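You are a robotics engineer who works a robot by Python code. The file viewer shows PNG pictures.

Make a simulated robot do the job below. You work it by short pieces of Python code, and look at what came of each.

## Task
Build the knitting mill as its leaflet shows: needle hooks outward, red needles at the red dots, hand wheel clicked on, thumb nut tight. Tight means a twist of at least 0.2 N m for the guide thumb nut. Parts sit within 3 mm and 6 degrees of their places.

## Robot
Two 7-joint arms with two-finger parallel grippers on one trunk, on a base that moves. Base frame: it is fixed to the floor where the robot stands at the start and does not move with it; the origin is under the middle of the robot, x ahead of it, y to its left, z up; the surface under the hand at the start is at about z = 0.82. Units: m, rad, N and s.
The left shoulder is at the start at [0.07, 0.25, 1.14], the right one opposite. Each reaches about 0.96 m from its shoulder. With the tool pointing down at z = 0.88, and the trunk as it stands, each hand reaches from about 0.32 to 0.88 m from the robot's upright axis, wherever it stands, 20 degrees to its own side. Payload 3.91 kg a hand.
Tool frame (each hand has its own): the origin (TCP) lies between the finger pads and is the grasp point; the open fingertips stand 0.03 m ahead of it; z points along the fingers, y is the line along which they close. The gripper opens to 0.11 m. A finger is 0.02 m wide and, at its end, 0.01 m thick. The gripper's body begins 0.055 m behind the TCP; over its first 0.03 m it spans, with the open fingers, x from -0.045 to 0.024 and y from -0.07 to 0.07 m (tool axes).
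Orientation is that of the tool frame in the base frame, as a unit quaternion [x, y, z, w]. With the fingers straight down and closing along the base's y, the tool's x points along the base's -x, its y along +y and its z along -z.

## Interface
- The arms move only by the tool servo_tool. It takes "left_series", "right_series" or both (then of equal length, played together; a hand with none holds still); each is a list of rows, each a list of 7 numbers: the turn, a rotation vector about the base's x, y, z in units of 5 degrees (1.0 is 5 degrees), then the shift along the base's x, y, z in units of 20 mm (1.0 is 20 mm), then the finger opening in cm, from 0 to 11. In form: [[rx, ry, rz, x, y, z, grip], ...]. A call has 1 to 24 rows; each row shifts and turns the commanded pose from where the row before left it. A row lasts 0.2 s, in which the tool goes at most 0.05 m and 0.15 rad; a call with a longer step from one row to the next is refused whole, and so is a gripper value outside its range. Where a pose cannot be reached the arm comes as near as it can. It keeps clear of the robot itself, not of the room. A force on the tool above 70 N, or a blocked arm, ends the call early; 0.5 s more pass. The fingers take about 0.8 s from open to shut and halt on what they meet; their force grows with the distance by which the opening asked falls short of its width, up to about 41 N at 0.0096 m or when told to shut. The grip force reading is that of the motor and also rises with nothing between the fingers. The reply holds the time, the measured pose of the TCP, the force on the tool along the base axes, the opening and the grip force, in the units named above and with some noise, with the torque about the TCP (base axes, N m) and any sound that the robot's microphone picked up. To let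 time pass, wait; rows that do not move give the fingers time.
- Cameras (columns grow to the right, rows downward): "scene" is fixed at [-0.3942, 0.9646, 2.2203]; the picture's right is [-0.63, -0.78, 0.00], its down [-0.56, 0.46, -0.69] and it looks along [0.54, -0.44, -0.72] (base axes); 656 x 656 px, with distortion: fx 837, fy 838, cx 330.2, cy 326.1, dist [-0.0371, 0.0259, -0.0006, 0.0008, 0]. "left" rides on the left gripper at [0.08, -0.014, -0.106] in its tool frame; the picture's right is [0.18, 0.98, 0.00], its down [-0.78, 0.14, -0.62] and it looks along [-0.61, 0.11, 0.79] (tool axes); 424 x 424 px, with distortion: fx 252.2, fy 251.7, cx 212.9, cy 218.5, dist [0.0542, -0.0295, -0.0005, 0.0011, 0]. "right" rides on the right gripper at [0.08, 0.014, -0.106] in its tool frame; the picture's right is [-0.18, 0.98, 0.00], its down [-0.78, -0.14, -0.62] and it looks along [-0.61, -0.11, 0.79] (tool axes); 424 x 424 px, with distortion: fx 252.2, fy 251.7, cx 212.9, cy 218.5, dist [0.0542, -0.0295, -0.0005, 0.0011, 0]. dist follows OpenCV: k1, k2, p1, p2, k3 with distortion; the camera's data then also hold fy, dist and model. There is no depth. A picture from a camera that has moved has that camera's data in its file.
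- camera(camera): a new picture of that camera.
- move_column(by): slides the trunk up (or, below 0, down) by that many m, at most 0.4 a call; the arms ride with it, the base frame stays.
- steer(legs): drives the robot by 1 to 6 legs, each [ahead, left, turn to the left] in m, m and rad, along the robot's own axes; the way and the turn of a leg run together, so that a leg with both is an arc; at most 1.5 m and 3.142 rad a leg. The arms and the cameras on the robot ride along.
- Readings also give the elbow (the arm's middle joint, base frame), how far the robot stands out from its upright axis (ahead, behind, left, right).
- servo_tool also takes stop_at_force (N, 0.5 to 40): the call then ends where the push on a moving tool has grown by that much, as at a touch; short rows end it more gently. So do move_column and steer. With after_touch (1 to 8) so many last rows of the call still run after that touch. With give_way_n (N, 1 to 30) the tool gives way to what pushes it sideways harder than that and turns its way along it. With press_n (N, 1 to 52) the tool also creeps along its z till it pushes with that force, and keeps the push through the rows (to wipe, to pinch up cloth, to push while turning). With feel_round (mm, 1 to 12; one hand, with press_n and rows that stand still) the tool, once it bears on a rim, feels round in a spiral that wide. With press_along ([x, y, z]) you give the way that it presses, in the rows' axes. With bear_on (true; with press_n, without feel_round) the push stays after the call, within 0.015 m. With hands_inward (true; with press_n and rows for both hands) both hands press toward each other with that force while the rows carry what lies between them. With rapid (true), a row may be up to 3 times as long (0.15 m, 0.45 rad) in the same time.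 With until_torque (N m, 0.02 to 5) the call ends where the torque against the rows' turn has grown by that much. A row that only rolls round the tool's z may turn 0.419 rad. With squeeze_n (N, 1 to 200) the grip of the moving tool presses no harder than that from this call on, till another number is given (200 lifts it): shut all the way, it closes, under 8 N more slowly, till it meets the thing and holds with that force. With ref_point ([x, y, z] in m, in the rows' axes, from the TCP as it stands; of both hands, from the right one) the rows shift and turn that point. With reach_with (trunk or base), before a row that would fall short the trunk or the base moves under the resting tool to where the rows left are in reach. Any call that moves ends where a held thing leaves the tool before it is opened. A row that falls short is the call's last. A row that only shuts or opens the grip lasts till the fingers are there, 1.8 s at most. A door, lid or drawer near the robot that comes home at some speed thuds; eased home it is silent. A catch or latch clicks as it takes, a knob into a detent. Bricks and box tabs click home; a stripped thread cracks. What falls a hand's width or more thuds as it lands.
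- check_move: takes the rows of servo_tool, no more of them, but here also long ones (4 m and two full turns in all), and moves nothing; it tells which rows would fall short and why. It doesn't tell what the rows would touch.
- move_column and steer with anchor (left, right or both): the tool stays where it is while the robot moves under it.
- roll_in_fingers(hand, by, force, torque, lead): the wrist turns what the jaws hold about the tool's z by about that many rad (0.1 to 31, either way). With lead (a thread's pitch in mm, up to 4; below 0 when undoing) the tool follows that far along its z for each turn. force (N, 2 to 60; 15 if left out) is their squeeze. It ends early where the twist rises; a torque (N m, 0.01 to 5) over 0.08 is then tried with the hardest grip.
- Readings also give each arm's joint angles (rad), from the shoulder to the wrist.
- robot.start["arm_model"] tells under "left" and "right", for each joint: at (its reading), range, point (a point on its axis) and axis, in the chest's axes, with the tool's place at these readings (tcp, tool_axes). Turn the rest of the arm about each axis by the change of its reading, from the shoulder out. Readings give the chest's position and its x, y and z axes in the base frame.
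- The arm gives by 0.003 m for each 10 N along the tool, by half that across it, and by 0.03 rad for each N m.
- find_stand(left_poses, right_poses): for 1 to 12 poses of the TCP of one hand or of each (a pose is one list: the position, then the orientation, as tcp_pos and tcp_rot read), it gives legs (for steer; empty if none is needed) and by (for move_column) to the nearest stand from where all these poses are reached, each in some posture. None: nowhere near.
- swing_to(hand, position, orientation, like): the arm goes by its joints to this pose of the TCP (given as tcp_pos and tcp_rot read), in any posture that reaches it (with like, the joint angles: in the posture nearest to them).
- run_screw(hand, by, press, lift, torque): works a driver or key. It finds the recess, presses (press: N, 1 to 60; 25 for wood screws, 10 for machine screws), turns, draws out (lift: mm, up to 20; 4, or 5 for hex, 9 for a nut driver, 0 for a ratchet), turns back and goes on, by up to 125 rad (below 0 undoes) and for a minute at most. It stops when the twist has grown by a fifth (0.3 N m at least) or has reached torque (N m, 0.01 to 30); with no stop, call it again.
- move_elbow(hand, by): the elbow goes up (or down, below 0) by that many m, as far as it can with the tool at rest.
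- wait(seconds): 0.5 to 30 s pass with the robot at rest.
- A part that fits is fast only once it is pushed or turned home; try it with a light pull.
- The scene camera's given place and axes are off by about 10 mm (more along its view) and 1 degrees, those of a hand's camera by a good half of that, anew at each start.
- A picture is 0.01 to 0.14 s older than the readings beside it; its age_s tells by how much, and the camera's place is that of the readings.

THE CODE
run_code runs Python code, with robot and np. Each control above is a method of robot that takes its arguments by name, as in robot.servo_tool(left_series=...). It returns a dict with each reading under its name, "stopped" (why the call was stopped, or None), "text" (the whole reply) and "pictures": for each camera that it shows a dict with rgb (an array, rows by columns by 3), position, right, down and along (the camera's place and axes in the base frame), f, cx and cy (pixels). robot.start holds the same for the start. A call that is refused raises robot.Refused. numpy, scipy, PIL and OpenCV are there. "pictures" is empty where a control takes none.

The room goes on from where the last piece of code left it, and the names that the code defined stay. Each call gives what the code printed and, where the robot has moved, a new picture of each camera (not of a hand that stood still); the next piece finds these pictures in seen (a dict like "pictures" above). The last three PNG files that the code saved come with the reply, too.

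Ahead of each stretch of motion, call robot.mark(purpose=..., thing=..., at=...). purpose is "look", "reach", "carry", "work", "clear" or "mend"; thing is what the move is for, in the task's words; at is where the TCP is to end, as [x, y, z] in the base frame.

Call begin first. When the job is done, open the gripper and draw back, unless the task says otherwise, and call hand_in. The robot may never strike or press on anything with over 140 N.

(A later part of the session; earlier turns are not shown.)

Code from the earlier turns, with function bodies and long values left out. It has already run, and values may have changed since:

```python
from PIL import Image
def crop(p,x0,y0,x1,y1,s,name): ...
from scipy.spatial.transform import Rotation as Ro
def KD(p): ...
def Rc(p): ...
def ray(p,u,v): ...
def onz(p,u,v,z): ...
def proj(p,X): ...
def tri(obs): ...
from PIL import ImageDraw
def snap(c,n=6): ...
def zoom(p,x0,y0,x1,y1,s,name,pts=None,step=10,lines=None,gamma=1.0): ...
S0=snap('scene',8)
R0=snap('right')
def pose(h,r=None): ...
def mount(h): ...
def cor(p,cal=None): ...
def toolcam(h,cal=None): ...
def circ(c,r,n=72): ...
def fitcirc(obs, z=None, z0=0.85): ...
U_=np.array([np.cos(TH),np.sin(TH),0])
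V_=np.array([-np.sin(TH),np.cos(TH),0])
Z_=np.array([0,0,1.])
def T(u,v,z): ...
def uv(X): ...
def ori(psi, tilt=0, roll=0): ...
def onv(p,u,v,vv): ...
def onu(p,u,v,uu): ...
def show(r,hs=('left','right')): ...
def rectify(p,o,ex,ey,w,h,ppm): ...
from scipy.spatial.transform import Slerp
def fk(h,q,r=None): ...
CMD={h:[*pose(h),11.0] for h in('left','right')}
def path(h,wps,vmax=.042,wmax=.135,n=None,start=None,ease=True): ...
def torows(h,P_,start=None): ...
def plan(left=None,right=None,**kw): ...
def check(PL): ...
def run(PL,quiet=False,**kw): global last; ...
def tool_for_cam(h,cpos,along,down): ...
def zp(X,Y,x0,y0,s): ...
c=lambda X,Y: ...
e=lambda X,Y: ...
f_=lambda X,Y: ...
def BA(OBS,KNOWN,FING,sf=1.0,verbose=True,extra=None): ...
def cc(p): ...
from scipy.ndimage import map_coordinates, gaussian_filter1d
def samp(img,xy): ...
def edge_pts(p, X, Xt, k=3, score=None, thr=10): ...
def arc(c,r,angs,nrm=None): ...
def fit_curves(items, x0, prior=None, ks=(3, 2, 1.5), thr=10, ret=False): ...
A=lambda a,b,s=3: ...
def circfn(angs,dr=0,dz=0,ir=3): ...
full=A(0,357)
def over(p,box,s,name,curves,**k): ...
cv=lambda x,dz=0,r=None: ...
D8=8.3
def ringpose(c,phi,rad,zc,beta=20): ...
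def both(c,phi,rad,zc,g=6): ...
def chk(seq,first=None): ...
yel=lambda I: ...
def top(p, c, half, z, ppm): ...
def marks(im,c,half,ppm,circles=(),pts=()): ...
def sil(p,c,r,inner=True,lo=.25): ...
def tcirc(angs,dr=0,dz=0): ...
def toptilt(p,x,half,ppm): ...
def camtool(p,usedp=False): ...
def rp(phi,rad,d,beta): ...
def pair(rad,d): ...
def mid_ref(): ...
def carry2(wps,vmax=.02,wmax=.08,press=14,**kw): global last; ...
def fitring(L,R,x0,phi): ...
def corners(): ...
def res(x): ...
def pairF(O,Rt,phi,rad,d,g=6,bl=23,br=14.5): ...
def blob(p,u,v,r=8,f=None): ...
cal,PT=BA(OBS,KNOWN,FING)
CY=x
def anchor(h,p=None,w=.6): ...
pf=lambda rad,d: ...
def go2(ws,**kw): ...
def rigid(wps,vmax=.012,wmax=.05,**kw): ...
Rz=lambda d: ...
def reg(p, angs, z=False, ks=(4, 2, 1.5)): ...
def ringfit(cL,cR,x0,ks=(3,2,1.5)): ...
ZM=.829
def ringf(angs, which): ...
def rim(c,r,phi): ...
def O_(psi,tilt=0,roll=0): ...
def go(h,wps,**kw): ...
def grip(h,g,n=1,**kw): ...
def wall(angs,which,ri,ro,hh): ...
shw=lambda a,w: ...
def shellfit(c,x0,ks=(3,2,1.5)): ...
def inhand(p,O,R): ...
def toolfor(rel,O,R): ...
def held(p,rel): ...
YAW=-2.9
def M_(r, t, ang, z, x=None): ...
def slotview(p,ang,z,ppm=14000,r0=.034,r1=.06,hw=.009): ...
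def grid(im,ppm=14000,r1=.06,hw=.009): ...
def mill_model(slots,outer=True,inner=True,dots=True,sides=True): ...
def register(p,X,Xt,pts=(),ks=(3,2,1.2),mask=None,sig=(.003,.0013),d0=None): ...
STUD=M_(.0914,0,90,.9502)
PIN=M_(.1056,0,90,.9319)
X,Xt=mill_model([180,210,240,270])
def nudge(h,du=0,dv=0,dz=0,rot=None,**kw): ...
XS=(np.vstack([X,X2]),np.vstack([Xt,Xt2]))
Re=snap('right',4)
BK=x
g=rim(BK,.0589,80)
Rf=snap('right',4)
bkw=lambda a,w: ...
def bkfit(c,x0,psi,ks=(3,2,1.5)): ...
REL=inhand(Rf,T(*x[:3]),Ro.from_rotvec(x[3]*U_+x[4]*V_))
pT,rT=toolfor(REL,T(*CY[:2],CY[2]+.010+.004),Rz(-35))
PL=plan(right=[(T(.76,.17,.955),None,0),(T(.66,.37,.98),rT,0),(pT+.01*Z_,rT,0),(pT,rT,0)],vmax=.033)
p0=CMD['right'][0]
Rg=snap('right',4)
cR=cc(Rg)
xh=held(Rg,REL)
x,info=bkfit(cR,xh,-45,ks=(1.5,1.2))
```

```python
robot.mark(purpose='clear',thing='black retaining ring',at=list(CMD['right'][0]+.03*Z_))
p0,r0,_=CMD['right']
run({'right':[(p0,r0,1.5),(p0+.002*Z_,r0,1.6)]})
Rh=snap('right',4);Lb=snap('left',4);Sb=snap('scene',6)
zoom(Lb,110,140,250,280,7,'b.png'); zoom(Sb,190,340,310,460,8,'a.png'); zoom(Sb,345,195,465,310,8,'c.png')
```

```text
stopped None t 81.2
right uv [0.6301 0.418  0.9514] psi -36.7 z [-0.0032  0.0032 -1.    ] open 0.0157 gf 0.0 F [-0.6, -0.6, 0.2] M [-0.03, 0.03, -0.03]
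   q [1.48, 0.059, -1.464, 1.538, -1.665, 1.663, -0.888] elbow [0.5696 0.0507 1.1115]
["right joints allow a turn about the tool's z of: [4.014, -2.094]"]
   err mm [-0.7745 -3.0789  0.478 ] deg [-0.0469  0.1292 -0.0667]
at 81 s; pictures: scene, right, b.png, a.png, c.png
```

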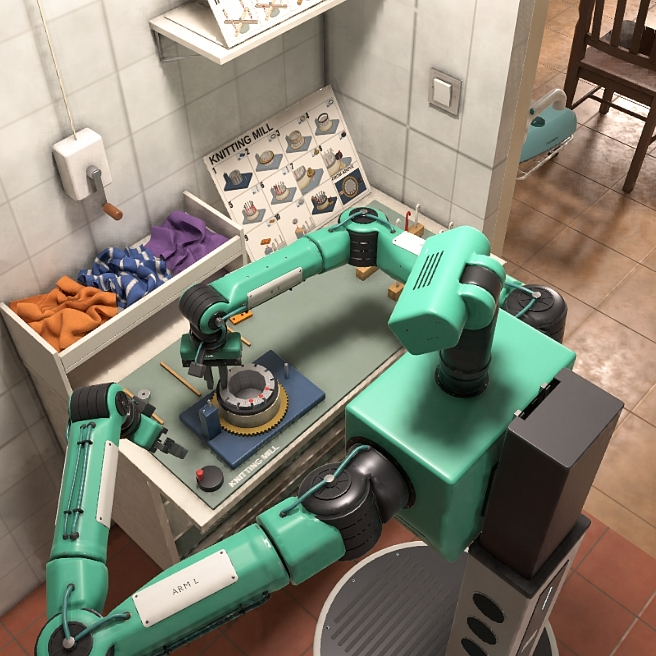

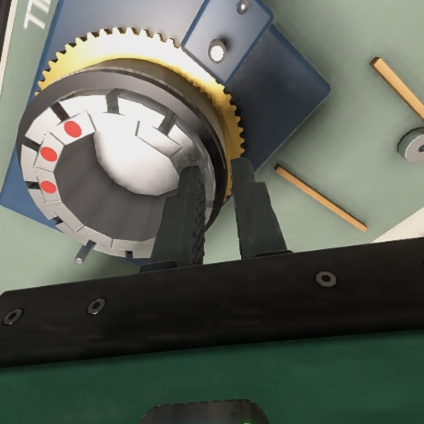

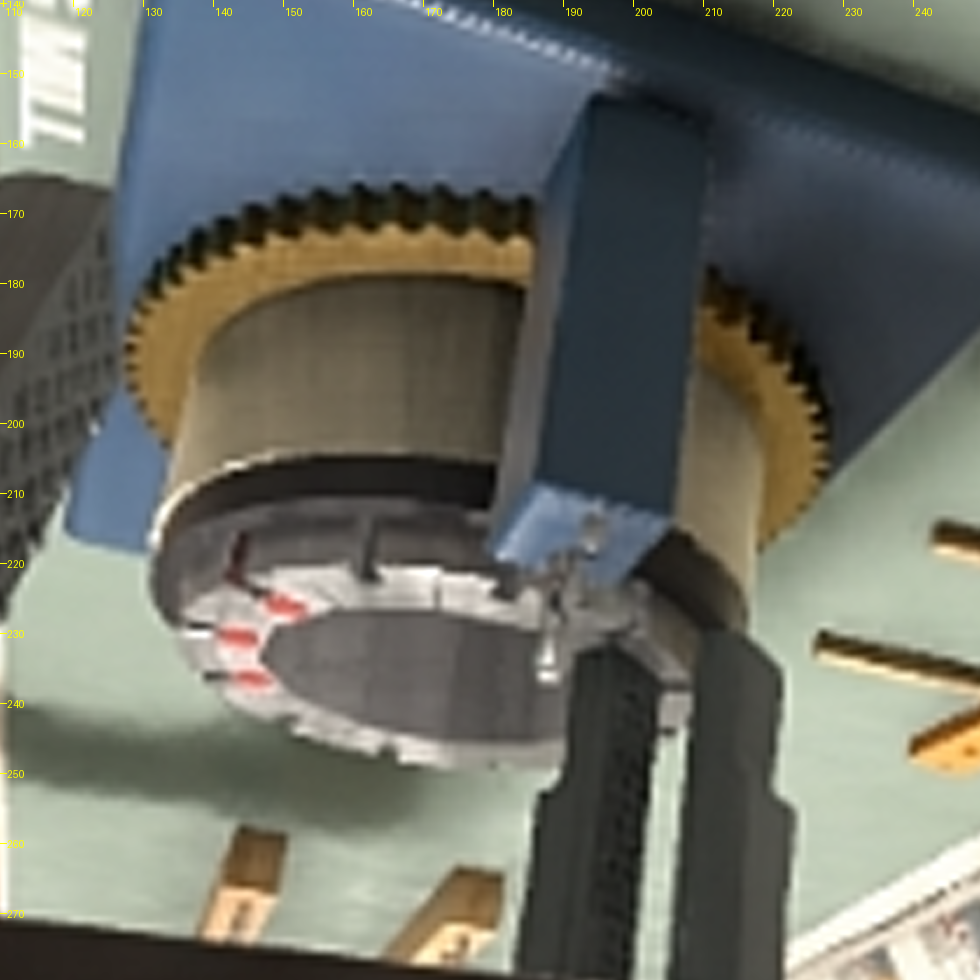

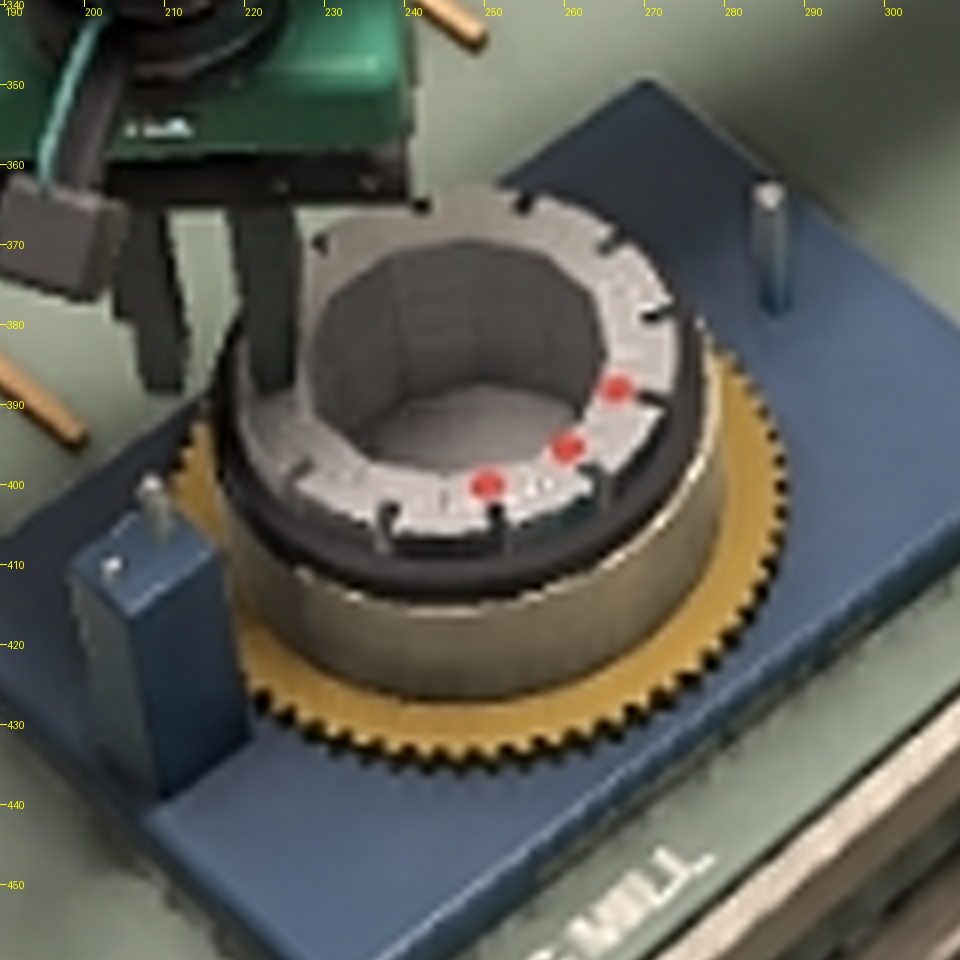

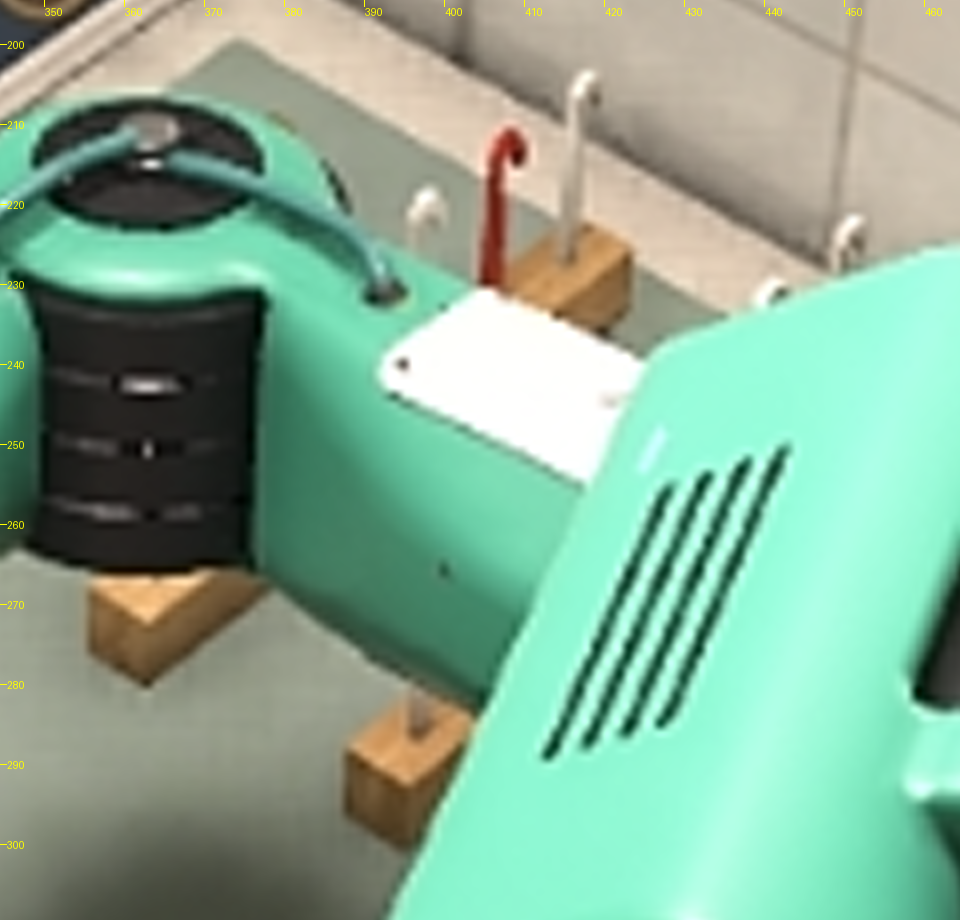

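```python
for k in('n13','n22','n24','n26','n13t','n24t','rk1_nr','rk2_nr','rk1_nlb','rk1_fl'): print(k,uv(PT[k]))
cR0=cc(R0); cS0=cc(S0)
b1=[(395.9,286),(406.7,277.8),(417.3,269.3),(427.7,261),(437.7,253),(447.3,245)]; b2=[(364.4,266.3),(375,257.8),(385.2,250),(395.3,242.3),(405.3,235),(415.3,227)]
for b in(b1,b2): print([np.round(uv(onz(cS0,u,v,.856))[:2],4) for u,v in b])
BETA=12
def npose(top,psi,depth=.020,beta=BETA):
    # top: point on the shank's axis at the height of the needle's top; pads centred 3 mm toward the hook
    R=O_(psi,beta); a=np.radians(psi); out=T(np.cos(a),np.sin(a),0)
    return top+.003*out-depth*Z_-R.apply([0,0,.0293]),R
def seqchk(ps): return robot.check_move(right_series=torows('right',[(p,R,2) for p,R in ps]))['text']
def yawsteps(f,a,b,st=80): n=max(1,int(np.ceil(abs(b-a)/st))); return [f(a+(b-a)*(i+1)/n) for i in range(n)]
up=lambda pr,dz:(pr[0]+dz*Z_,pr[1])
rk=npose(T(.585,-.087,.928),-90)
for ang in(60,90,-270,-240,-90,-180):
    sl=npose(M_(.051,0,ang,.955),ang+YAW)
    ps=[up(rk,.03),rk,up(rk,.06)]+yawsteps(lambda a:(T(.59,.3,1.04),O_(a,BETA)),-90,ang+YAW)+[up(sl,.075),sl]
    print(ang,seqchk(ps))
print(seqchk([up(rk,.03),up(npose(T(.686,-.28,.928),-90),.05),npose(T(.686,-.28,.928),-90),up(npose(T(.585,-.28,.928),-90),.05),npose(T(.585,-.28,.928),-90)]))
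```

```text
n13 [ 0.5828 -0.2011  0.8574]
n22 [ 0.6857 -0.2408  0.8543]
n24 [ 0.6846 -0.1637  0.8561]
n26 [ 0.6844 -0.0869  0.8573]
n13t [ 0.5857 -0.2059  0.9252]
n24t [ 0.686  -0.1683  0.9251]
rk1_nr [ 0.5737 -0.2971  0.852 ]
rk2_nr [ 0.6731 -0.2971  0.8529]
rk1_nlb [ 0.5737 -0.0685  0.8298]
rk1_fl [ 0.5968 -0.0686  0.8567]
[array([ 0.5869, -0.0865]), array([ 0.5856, -0.1243]), array([ 0.5853, -0.1632]), array([ 0.5849, -0.2021]), array([ 0.5846, -0.2403]), array([ 0.585 , -0.2785])]
[array([ 0.6842, -0.0872]), array([ 0.6849, -0.1264]), array([ 0.6847, -0.1637]), array([ 0.6844, -0.2014]), array([ 0.6834, -0.2384]), array([ 0.684 , -0.2782])]
60 every row is in reach
90 right hand would fall short: row 6, 7, 8 (row 6: joint 7 at its end (1 is at the shoulder); short by 0.0 m and 0.14 rad; another posture of the arm reaches the last pose; with reach_with the robot looks for a place from which the rows are in reach)
-270 every row is in reach
-240 every row is in reach
-90 every row is in reach
-180 every row is in reach
every row is in reach
at 81 s; pictures: scene
```

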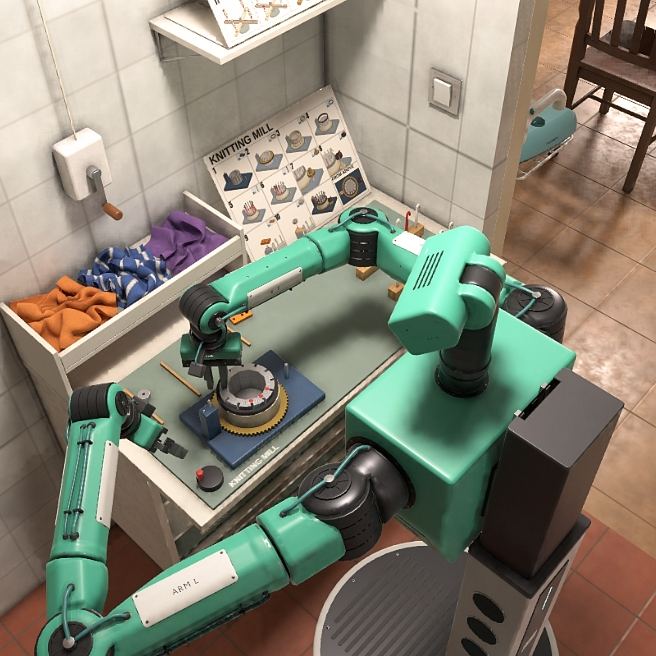

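```python
anchor('right'); p0=CMD['right'][0]
rk=npose(T(.5855,-.0865,.927),-90)
robot.mark(purpose='reach',thing='white needle 1',at=list(rk[0]))
hv=up(rk,.03)
PL=plan(right=[(p0+T(0,-.008,.03),None,1.8),(T(.60,.15,1.0),O_(-70,6),2.4),(hv[0]+T(0,.03,.012),hv[1],2.4),(*hv,2.4)]); print(len(PL['right']))
run(PL)
Ri=snap('right',6); Si=snap('scene',4)
zoom(Ri,130,130,300,270,6,'a.png'); zoom(Ri,260,130,424,270,6,'b.png')
```

```text
15
stopped None t 85.4
right uv [ 0.5859 -0.0835  0.9657] psi -81.6 z [ 0.0308 -0.2078 -0.9777] open 0.0238 gf 0.0 F [-0.5, 0.8, 0.4] M [-0.01, 0.02, 0.01]
   q [1.491, 1.213, -1.45, 2.084, -1.716, 1.78, -0.723] elbow [ 0.3245 -0.3128  1.1329]
["right joints allow a turn about the tool's z of: [3.665, -2.269]"]
   err mm [ 0.3901 -0.0428  0.0403] deg [-0.1226 -0.023   0.0981]
at 85 s; pictures: scene, right, a.png, b.png
```

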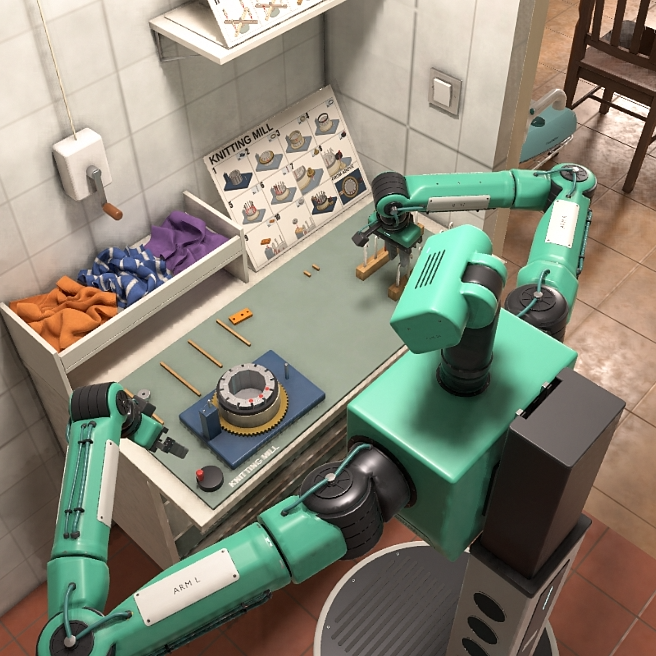

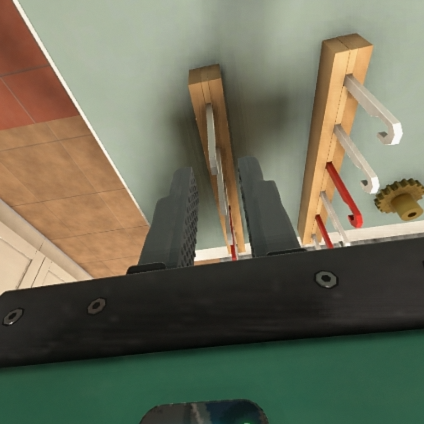

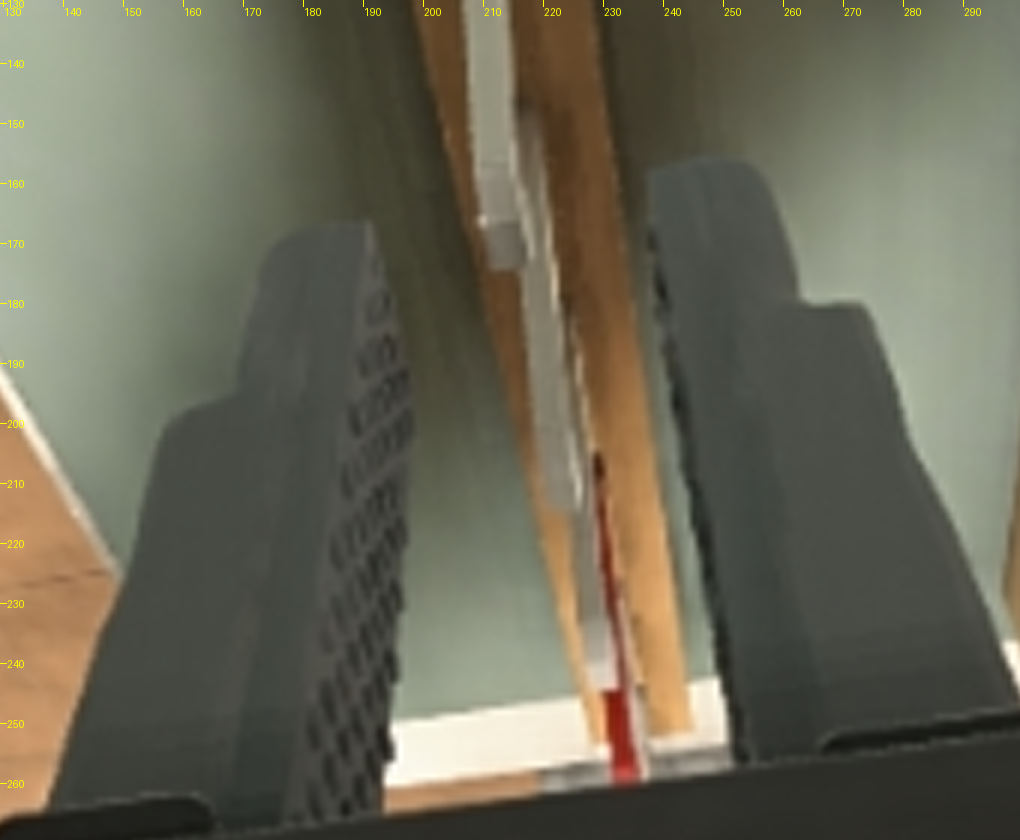

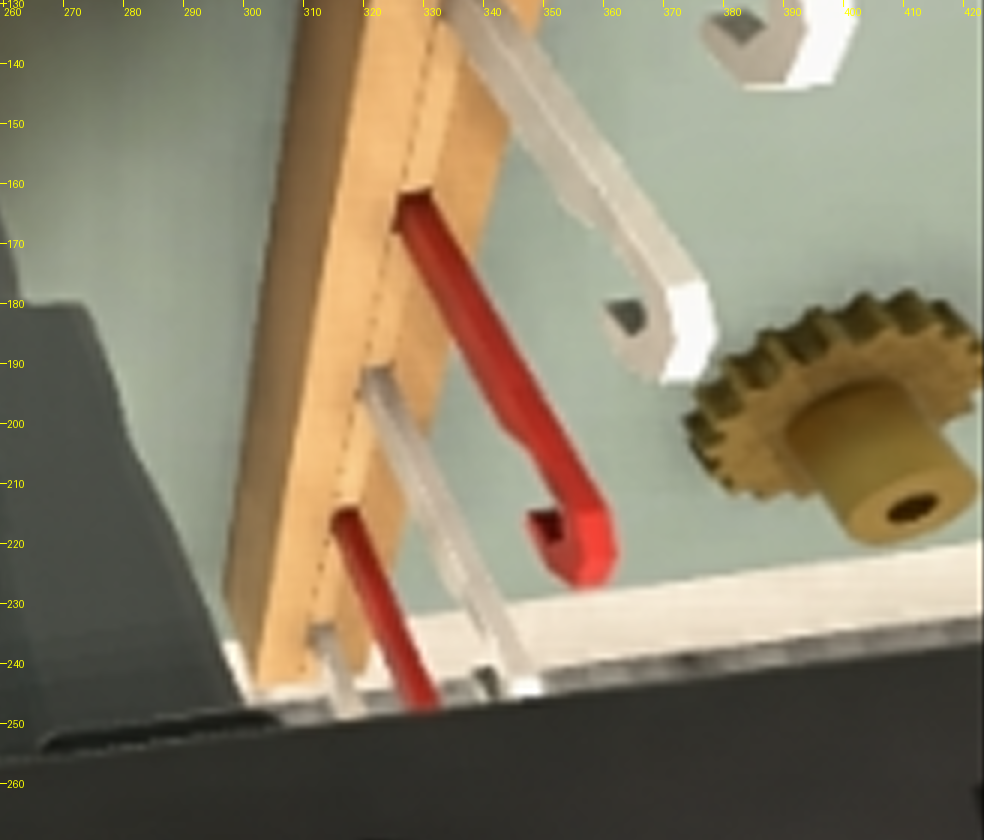

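```python
def side(p,u,v0,v1,z0,z1,ppm,st=.01):
    im=Image.fromarray(rectify(p,T(u,v0,z1),-V_,-Z_,v0-v1,z1-z0,ppm)); d=ImageDraw.Draw(im)
    for v in np.arange(np.ceil(v1/st)*st,v0,st): X=(v0-v)*ppm; d.line([X,0,X,8],fill=(0,0,255)); d.text((X-10,9),'%d'%round(v*1e3),fill=(0,0,255))
    for z in np.arange(np.ceil(z0/st)*st,z1,st): Y=(z1-z)*ppm; d.line([0,Y,8,Y],fill=(0,0,255)); d.text((9,Y-5),'%d'%round(z*1e3),fill=(0,0,255))
    return np.array(im)
cR=cc(Ri)
Image.fromarray(np.vstack([side(cR,.6825,-.06,-.22,.84,.94,7000),side(cR0,.6825,-.06,-.22,.84,.94,7000)])).save('a.png')
Image.fromarray(np.vstack([side(cR0,.583,-.06,-.31,.84,.94,4800),side(cR0,.6825,-.06,-.31,.84,.94,4800)])).save('b.png')
zoom(Ri,170,50,260,190,7,'c.png')
```

```text
at 85 s; pictures: a.png, b.png, c.png
```

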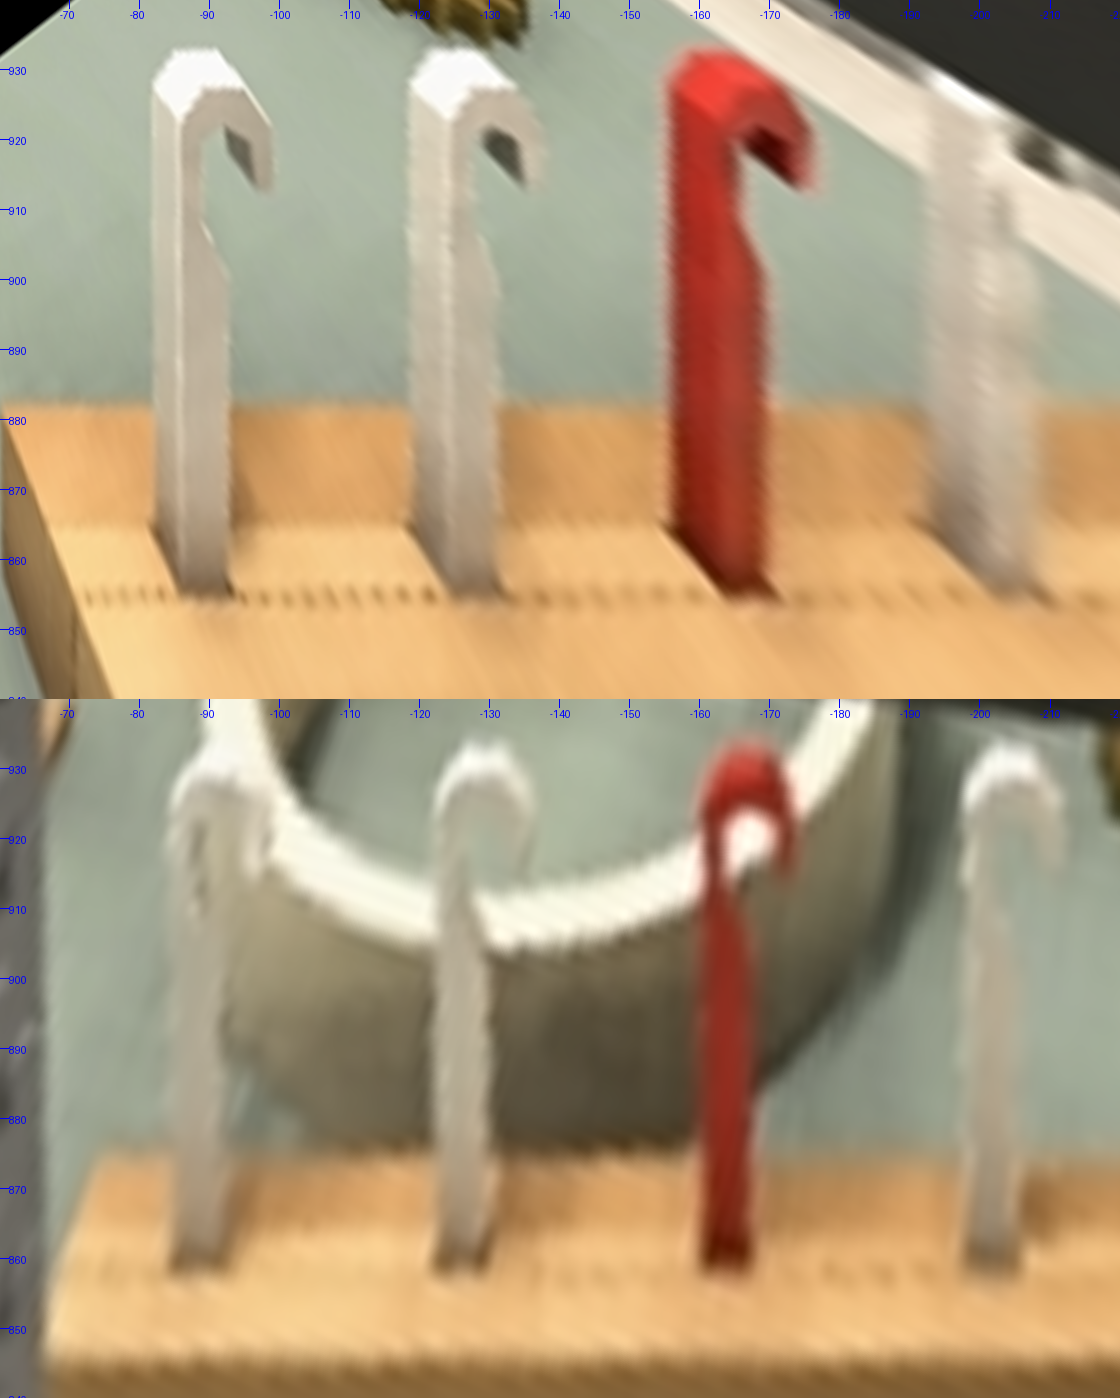

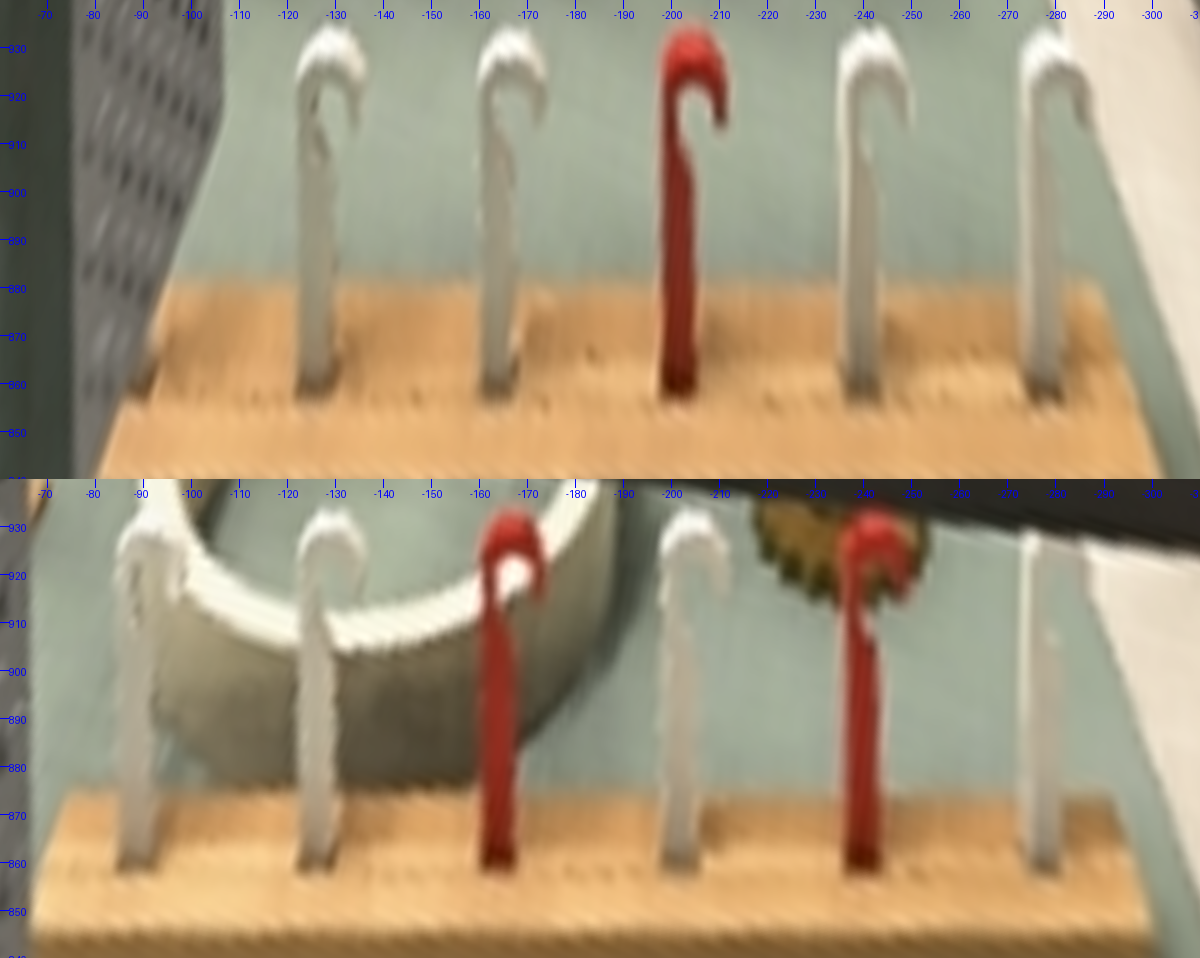

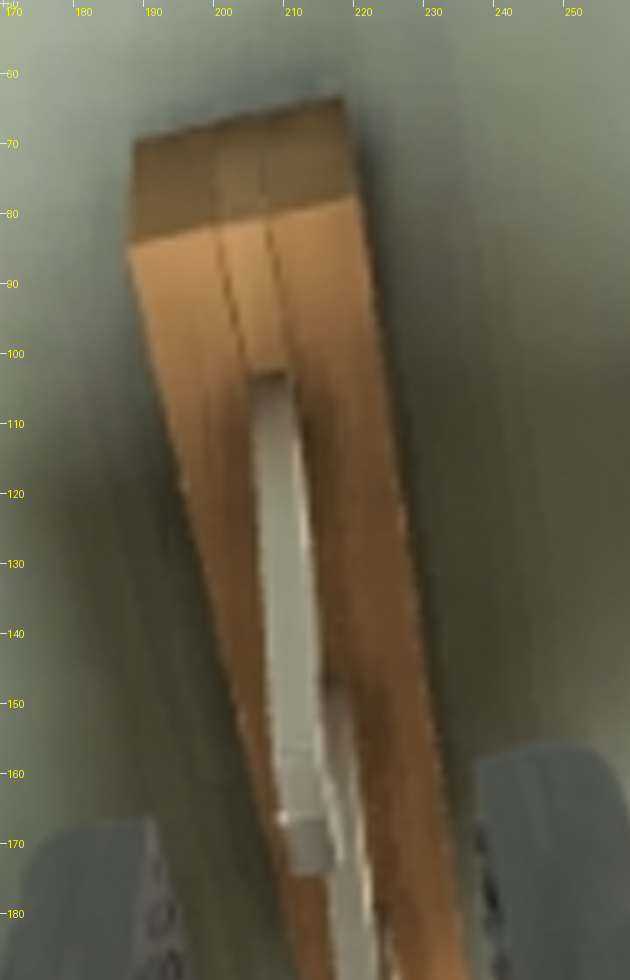

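```python
print([uv(onv(cR,u,v,vv)) for u,v,vv in((208.5,107,-.085),(211.5,150,-.085),(212,157,-.085),(222.5,205,-.123),(229.5,240,-.161))])
print([uv(onz(cR,u,v,.857)) for u,v in((208,102.5),(328.5,161),(322,190.7),(317,214.3),(313,233.5))])
u1=np.mean([uv(onv(cR,u,v,-.085))[0] for u,v in((208.5,107),(211.5,150),(212,157))]); print(u1)
anchor('right',Ri,1.0); CMD['right'][1]=O_(-90,BETA)
rk=npose(T(u1,-.0885,.9285),-90)
go('right',[(*rk,1.5)],vmax=.012,quiet=True)
grip('right',0,n=1)
robot.mark(purpose='carry',thing='white needle 1',at=list(npose(M_(.051,0,60,.955),60+YAW)[0]))
go('right',[(CMD['right'][0]+.04*Z_,None,0)],vmax=.012)
Rj=snap('right',6);Sj=snap('scene',4)
zoom(Rj,170,70,260,200,7,'a.png',step=5)
```

```text
[array([ 0.5838, -0.085 ,  0.8633]), array([ 0.5838, -0.085 ,  0.9168]), array([ 0.5838, -0.085 ,  0.9237]), array([ 0.5842, -0.123 ,  0.9275]), array([ 0.584 , -0.161 ,  0.9309])]
[array([ 0.5837, -0.0846,  0.857 ]), array([ 0.6835, -0.161 ,  0.857 ]), array([ 0.6835, -0.1999,  0.857 ]), array([ 0.6836, -0.2386,  0.857 ]), array([ 0.6837, -0.2771,  0.857 ])]
0.5838154581332423
stopped None t 87.4
right uv [ 0.5842 -0.0825  0.9374] psi -81.5 z [ 0.0348 -0.2005 -0.9791] open 0.003 gf 40.7 F [0.28, 0.0, 0.31] M [-0.01, -0.01, 0.01]
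   q [1.44, 1.22, -1.471, 2.087, -1.761, 1.724, -0.717] elbow [ 0.3235 -0.3139  1.1226]
["right joints allow a turn about the tool's z of: [3.665, -2.269]"]
   err mm [0.3945 2.9097 0.2403] deg [ 0.2955 -0.218   0.2873]
stopped None t 88.9
right uv [ 0.5848 -0.0837  0.9772] psi -81.5 z [ 0.0348 -0.2005 -0.9791] open 0.003 gf 41.3 F [0.6, 0.0, 0.2] M [0.0, -0.03, -0.03]
   q [1.524, 1.218, -1.456, 2.086, -1.691, 1.792, -0.726] elbow [ 0.3261 -0.3123  1.1395]
["right joints allow a turn about the tool's z of: [3.665, -2.269]"]
   err mm [1.0273 1.7058 0.0403] deg [ 0.2955 -0.218   0.2873]
at 89 s; pictures: scene, right, a.png
```

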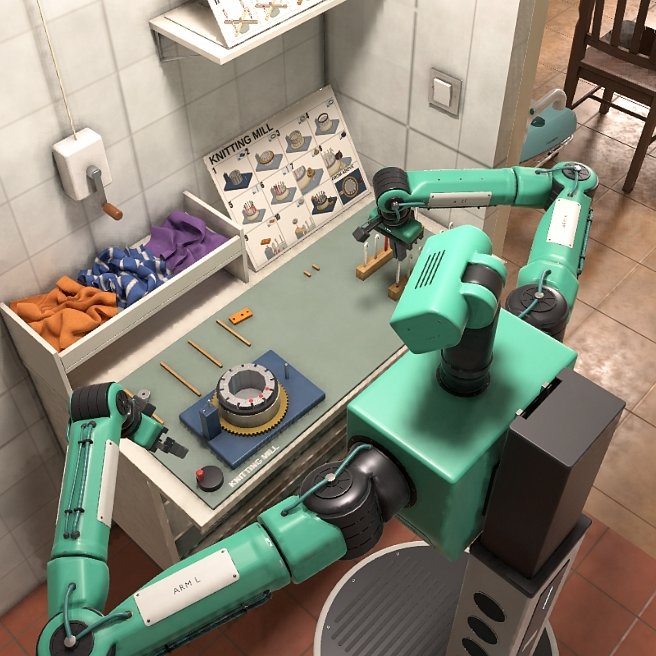

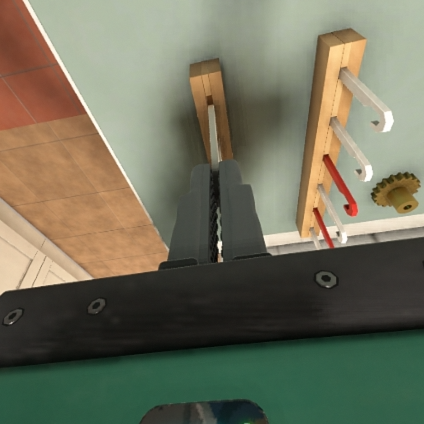

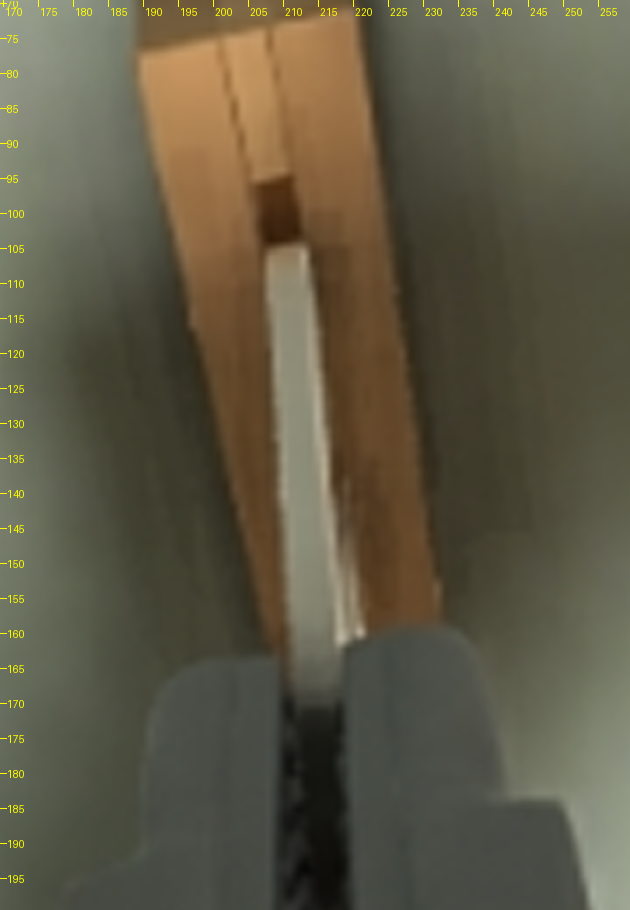

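```python
cR=cc(Rj)
print('hole',uv(onz(cR,208.3,95,.857)),'vs',uv(onz(cc(Ri),208,102.5,.857)))
for vv in(-.084,-.085,-.086,-.087): print(vv,uv(onv(cR,210,104.3,vv)))
t,R=camtool(Rj); print(uv(t),uv(CMD['right'][0]))
def findtip(p,u0=210,v0=105,sc=None,dbg=False):
    # needle's side edges and foot edge in the picture; returns (u,v) of the middle of the foot's back edge, slope du/dv, width
    a=p['rgb'].astype(float); vs=np.arange(v0+6,v0+44,2.); Lx=[];Rx=[]
    for v in vs:
        uc=u0+(v-v0)*.064; s=np.arange(-8,8.01,.25); I=samp(a,np.c_[uc+s,np.full(len(s),v)])
        G=np.linalg.norm(gaussian_filter1d(I,2,axis=0,order=1),axis=1); w=2.85+(v-v0)*.022
        o=[]
        for c in(-w,w):
            G2=G*np.exp(-((s-c)/2.)**2); j=G2.argmax(); j=j-2+G[j-2:j+3].argmax(); den=G[j-1]-2*G[j]+G[j+1]; o.append(uc+s[j]+.25*np.clip(.5*(G[j-1]-G[j+1])/min(den,-1e-6),-1,1))
        Lx.append(o[0]);Rx.append(o[1])
    from scipy.stats import theilslopes
    l=theilslopes(Lx,vs-v0,method='joint')[:2]; r=theilslopes(Rx,vs-v0,method='joint')[:2]
    mid=lambda v:.5*(l[1]+r[1])+.5*(l[0]+r[0])*(v-v0)
    s=np.arange(-7,7.01,.25); I=sum(samp(a,np.c_[mid(v0+s)+k,v0+s]) for k in(-1,0,1))/3
    G=np.linalg.norm(gaussian_filter1d(I,2,axis=0,order=1),axis=1); G2=G*np.exp(-(s/6)**2); G2[:3]=0;G2[-3:]=0; j=G2.argmax(); den=G[j-1]-2*G[j]+G[j+1]
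    vt=v0+s[j]+.25*np.clip(.5*(G[j-1]-G[j+1])/min(den,-1e-6),-1,1)
    return mid(vt),vt,.5*(l[0]+r[0]),r[1]-l[1]
print(findtip(Rj))
zoom(Sj,385,225,425,300,12,'a.png',step=5)
```

```text
hole [ 0.5844 -0.084   0.857 ] vs [ 0.5837 -0.0846  0.857 ]
-0.084 [ 0.5851 -0.084   0.8726]
-0.085 [ 0.585  -0.085   0.8705]
-0.086 [ 0.5849 -0.086   0.8684]
-0.087 [ 0.5848 -0.087   0.8663]
[ 0.5848 -0.0835  0.9772] [ 0.5838 -0.0854  0.9772]
(np.float64(210.56366294413866), np.float64(104.5058751356027), np.float64(0.07717224238454687), np.float64(6.537919319745896))
at 89 s; pictures: a.png
```

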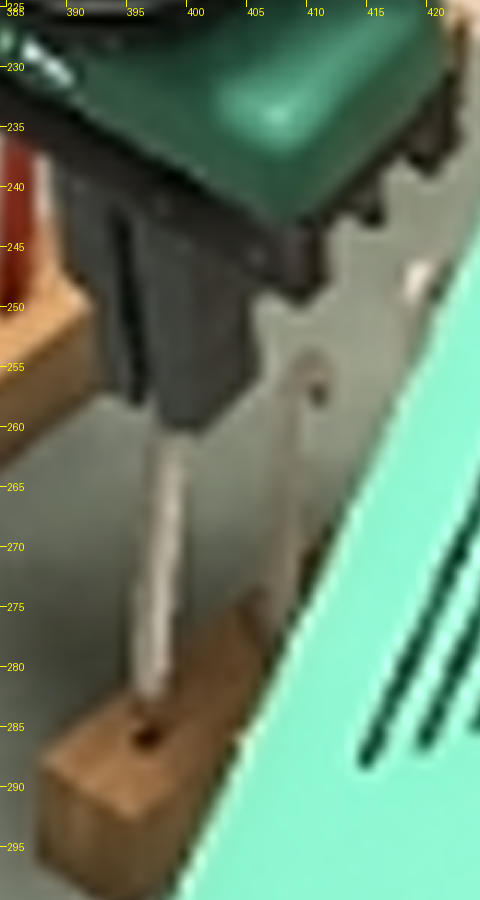

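```python
RB=.0478   # aimed radius of the needle's back edge
def needle_rel(p,zgrasp,Rgrasp,tip=None):
    # needle frame: origin at the middle of the foot's back edge, x toward the hook, z up
    u,v,sl,w=tip or findtip(p)
    up_t=Rgrasp.inv().apply(Z_); up_t[1]=0; up_t/=np.linalg.norm(up_t)
    o,d=ray(toolcam('right'),u,v); depth=zgrasp-ZM
    foot=o+d*(-depth-o@up_t)/(d@up_t)
    o2,d2=ray(toolcam('right'),u+sl*45,v+45); ex=np.cross([0,1,0],up_t); ex*=-np.sign(ex[0])
    P2=o2+d2*((foot-o2)@ex)/(d2@ex); upm=(P2-foot)/np.linalg.norm(P2-foot)
    ey=np.cross(upm,ex); ey/=np.linalg.norm(ey)
    return foot,Ro.from_matrix(np.c_[ex,ey,upm])
NR=needle_rel(Rj,.9372,pose('right')[1]); print(NR[0],NR[1].as_matrix())
def slotpose(ang,zf,dr=0,dt=0): return toolfor(NR,M_(RB+dr,dt,ang,zf),Rz(ang+YAW+D8))
anchor('right',Rj,.5)
def carry_wps(ang,zf):
    p0=CMD['right'][0]; pT,rT=slotpose(ang,zf); a=ang+YAW; q=uv(p0); qT=uv(pT); zt=qT[2]
    R0_=CMD['right'][1]; f=lambda s:Slerp([0,1],Ro.concatenate([Rz((a+90)*s)*R0_,Rz(-(a+90)*(1-s))*rT]))(s)
    return [(T(q[0]*.7+qT[0]*.3,q[1]*.7+qT[1]*.3,zt-.005),f(.3),0),(T(q[0]*.3+qT[0]*.7,q[1]*.3+qT[1]*.7,zt+.016),f(.68),0),(pT+.012*Z_,rT,0),(pT,rT,0)]
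PL=plan(right=carry_wps(60,CY[2]+.003),wmax=.145); print(len(PL['right']),check(PL))
run(PL)
Rk=snap('right',6);Lk=snap('left',4)
zoom(Rk,110,0,320,200,5,'a.png'); zoom(Lk,130,190,230,280,10,'b.png')
```

```text
[0.0201 0.0002 0.1063] [[-0.9791  0.0002 -0.2035]
 [ 0.      1.      0.0009]
 [ 0.2035  0.0009 -0.9791]]
20 every row is in reach
stopped None t 93.9
right uv [0.615  0.4145 1.0279] psi 65.2 z [ 0.0847  0.1887 -0.9784] open 0.003 gf 41.1 F [-0.9, -1.2, -0.4] M [-0.01, -0.01, 0.03]
   q [1.597, 0.152, -1.405, 1.712, -1.635, 1.559, -2.576] elbow [0.5708 0.0104 1.1572]
["right joints allow a turn about the tool's z of: [5.585, -0.349]"]
   err mm [-0.4835 -0.1166 -2.5415] deg [ 0.2116 -0.0129 -0.1793]
at 94 s; pictures: scene, right, a.png, b.png
```

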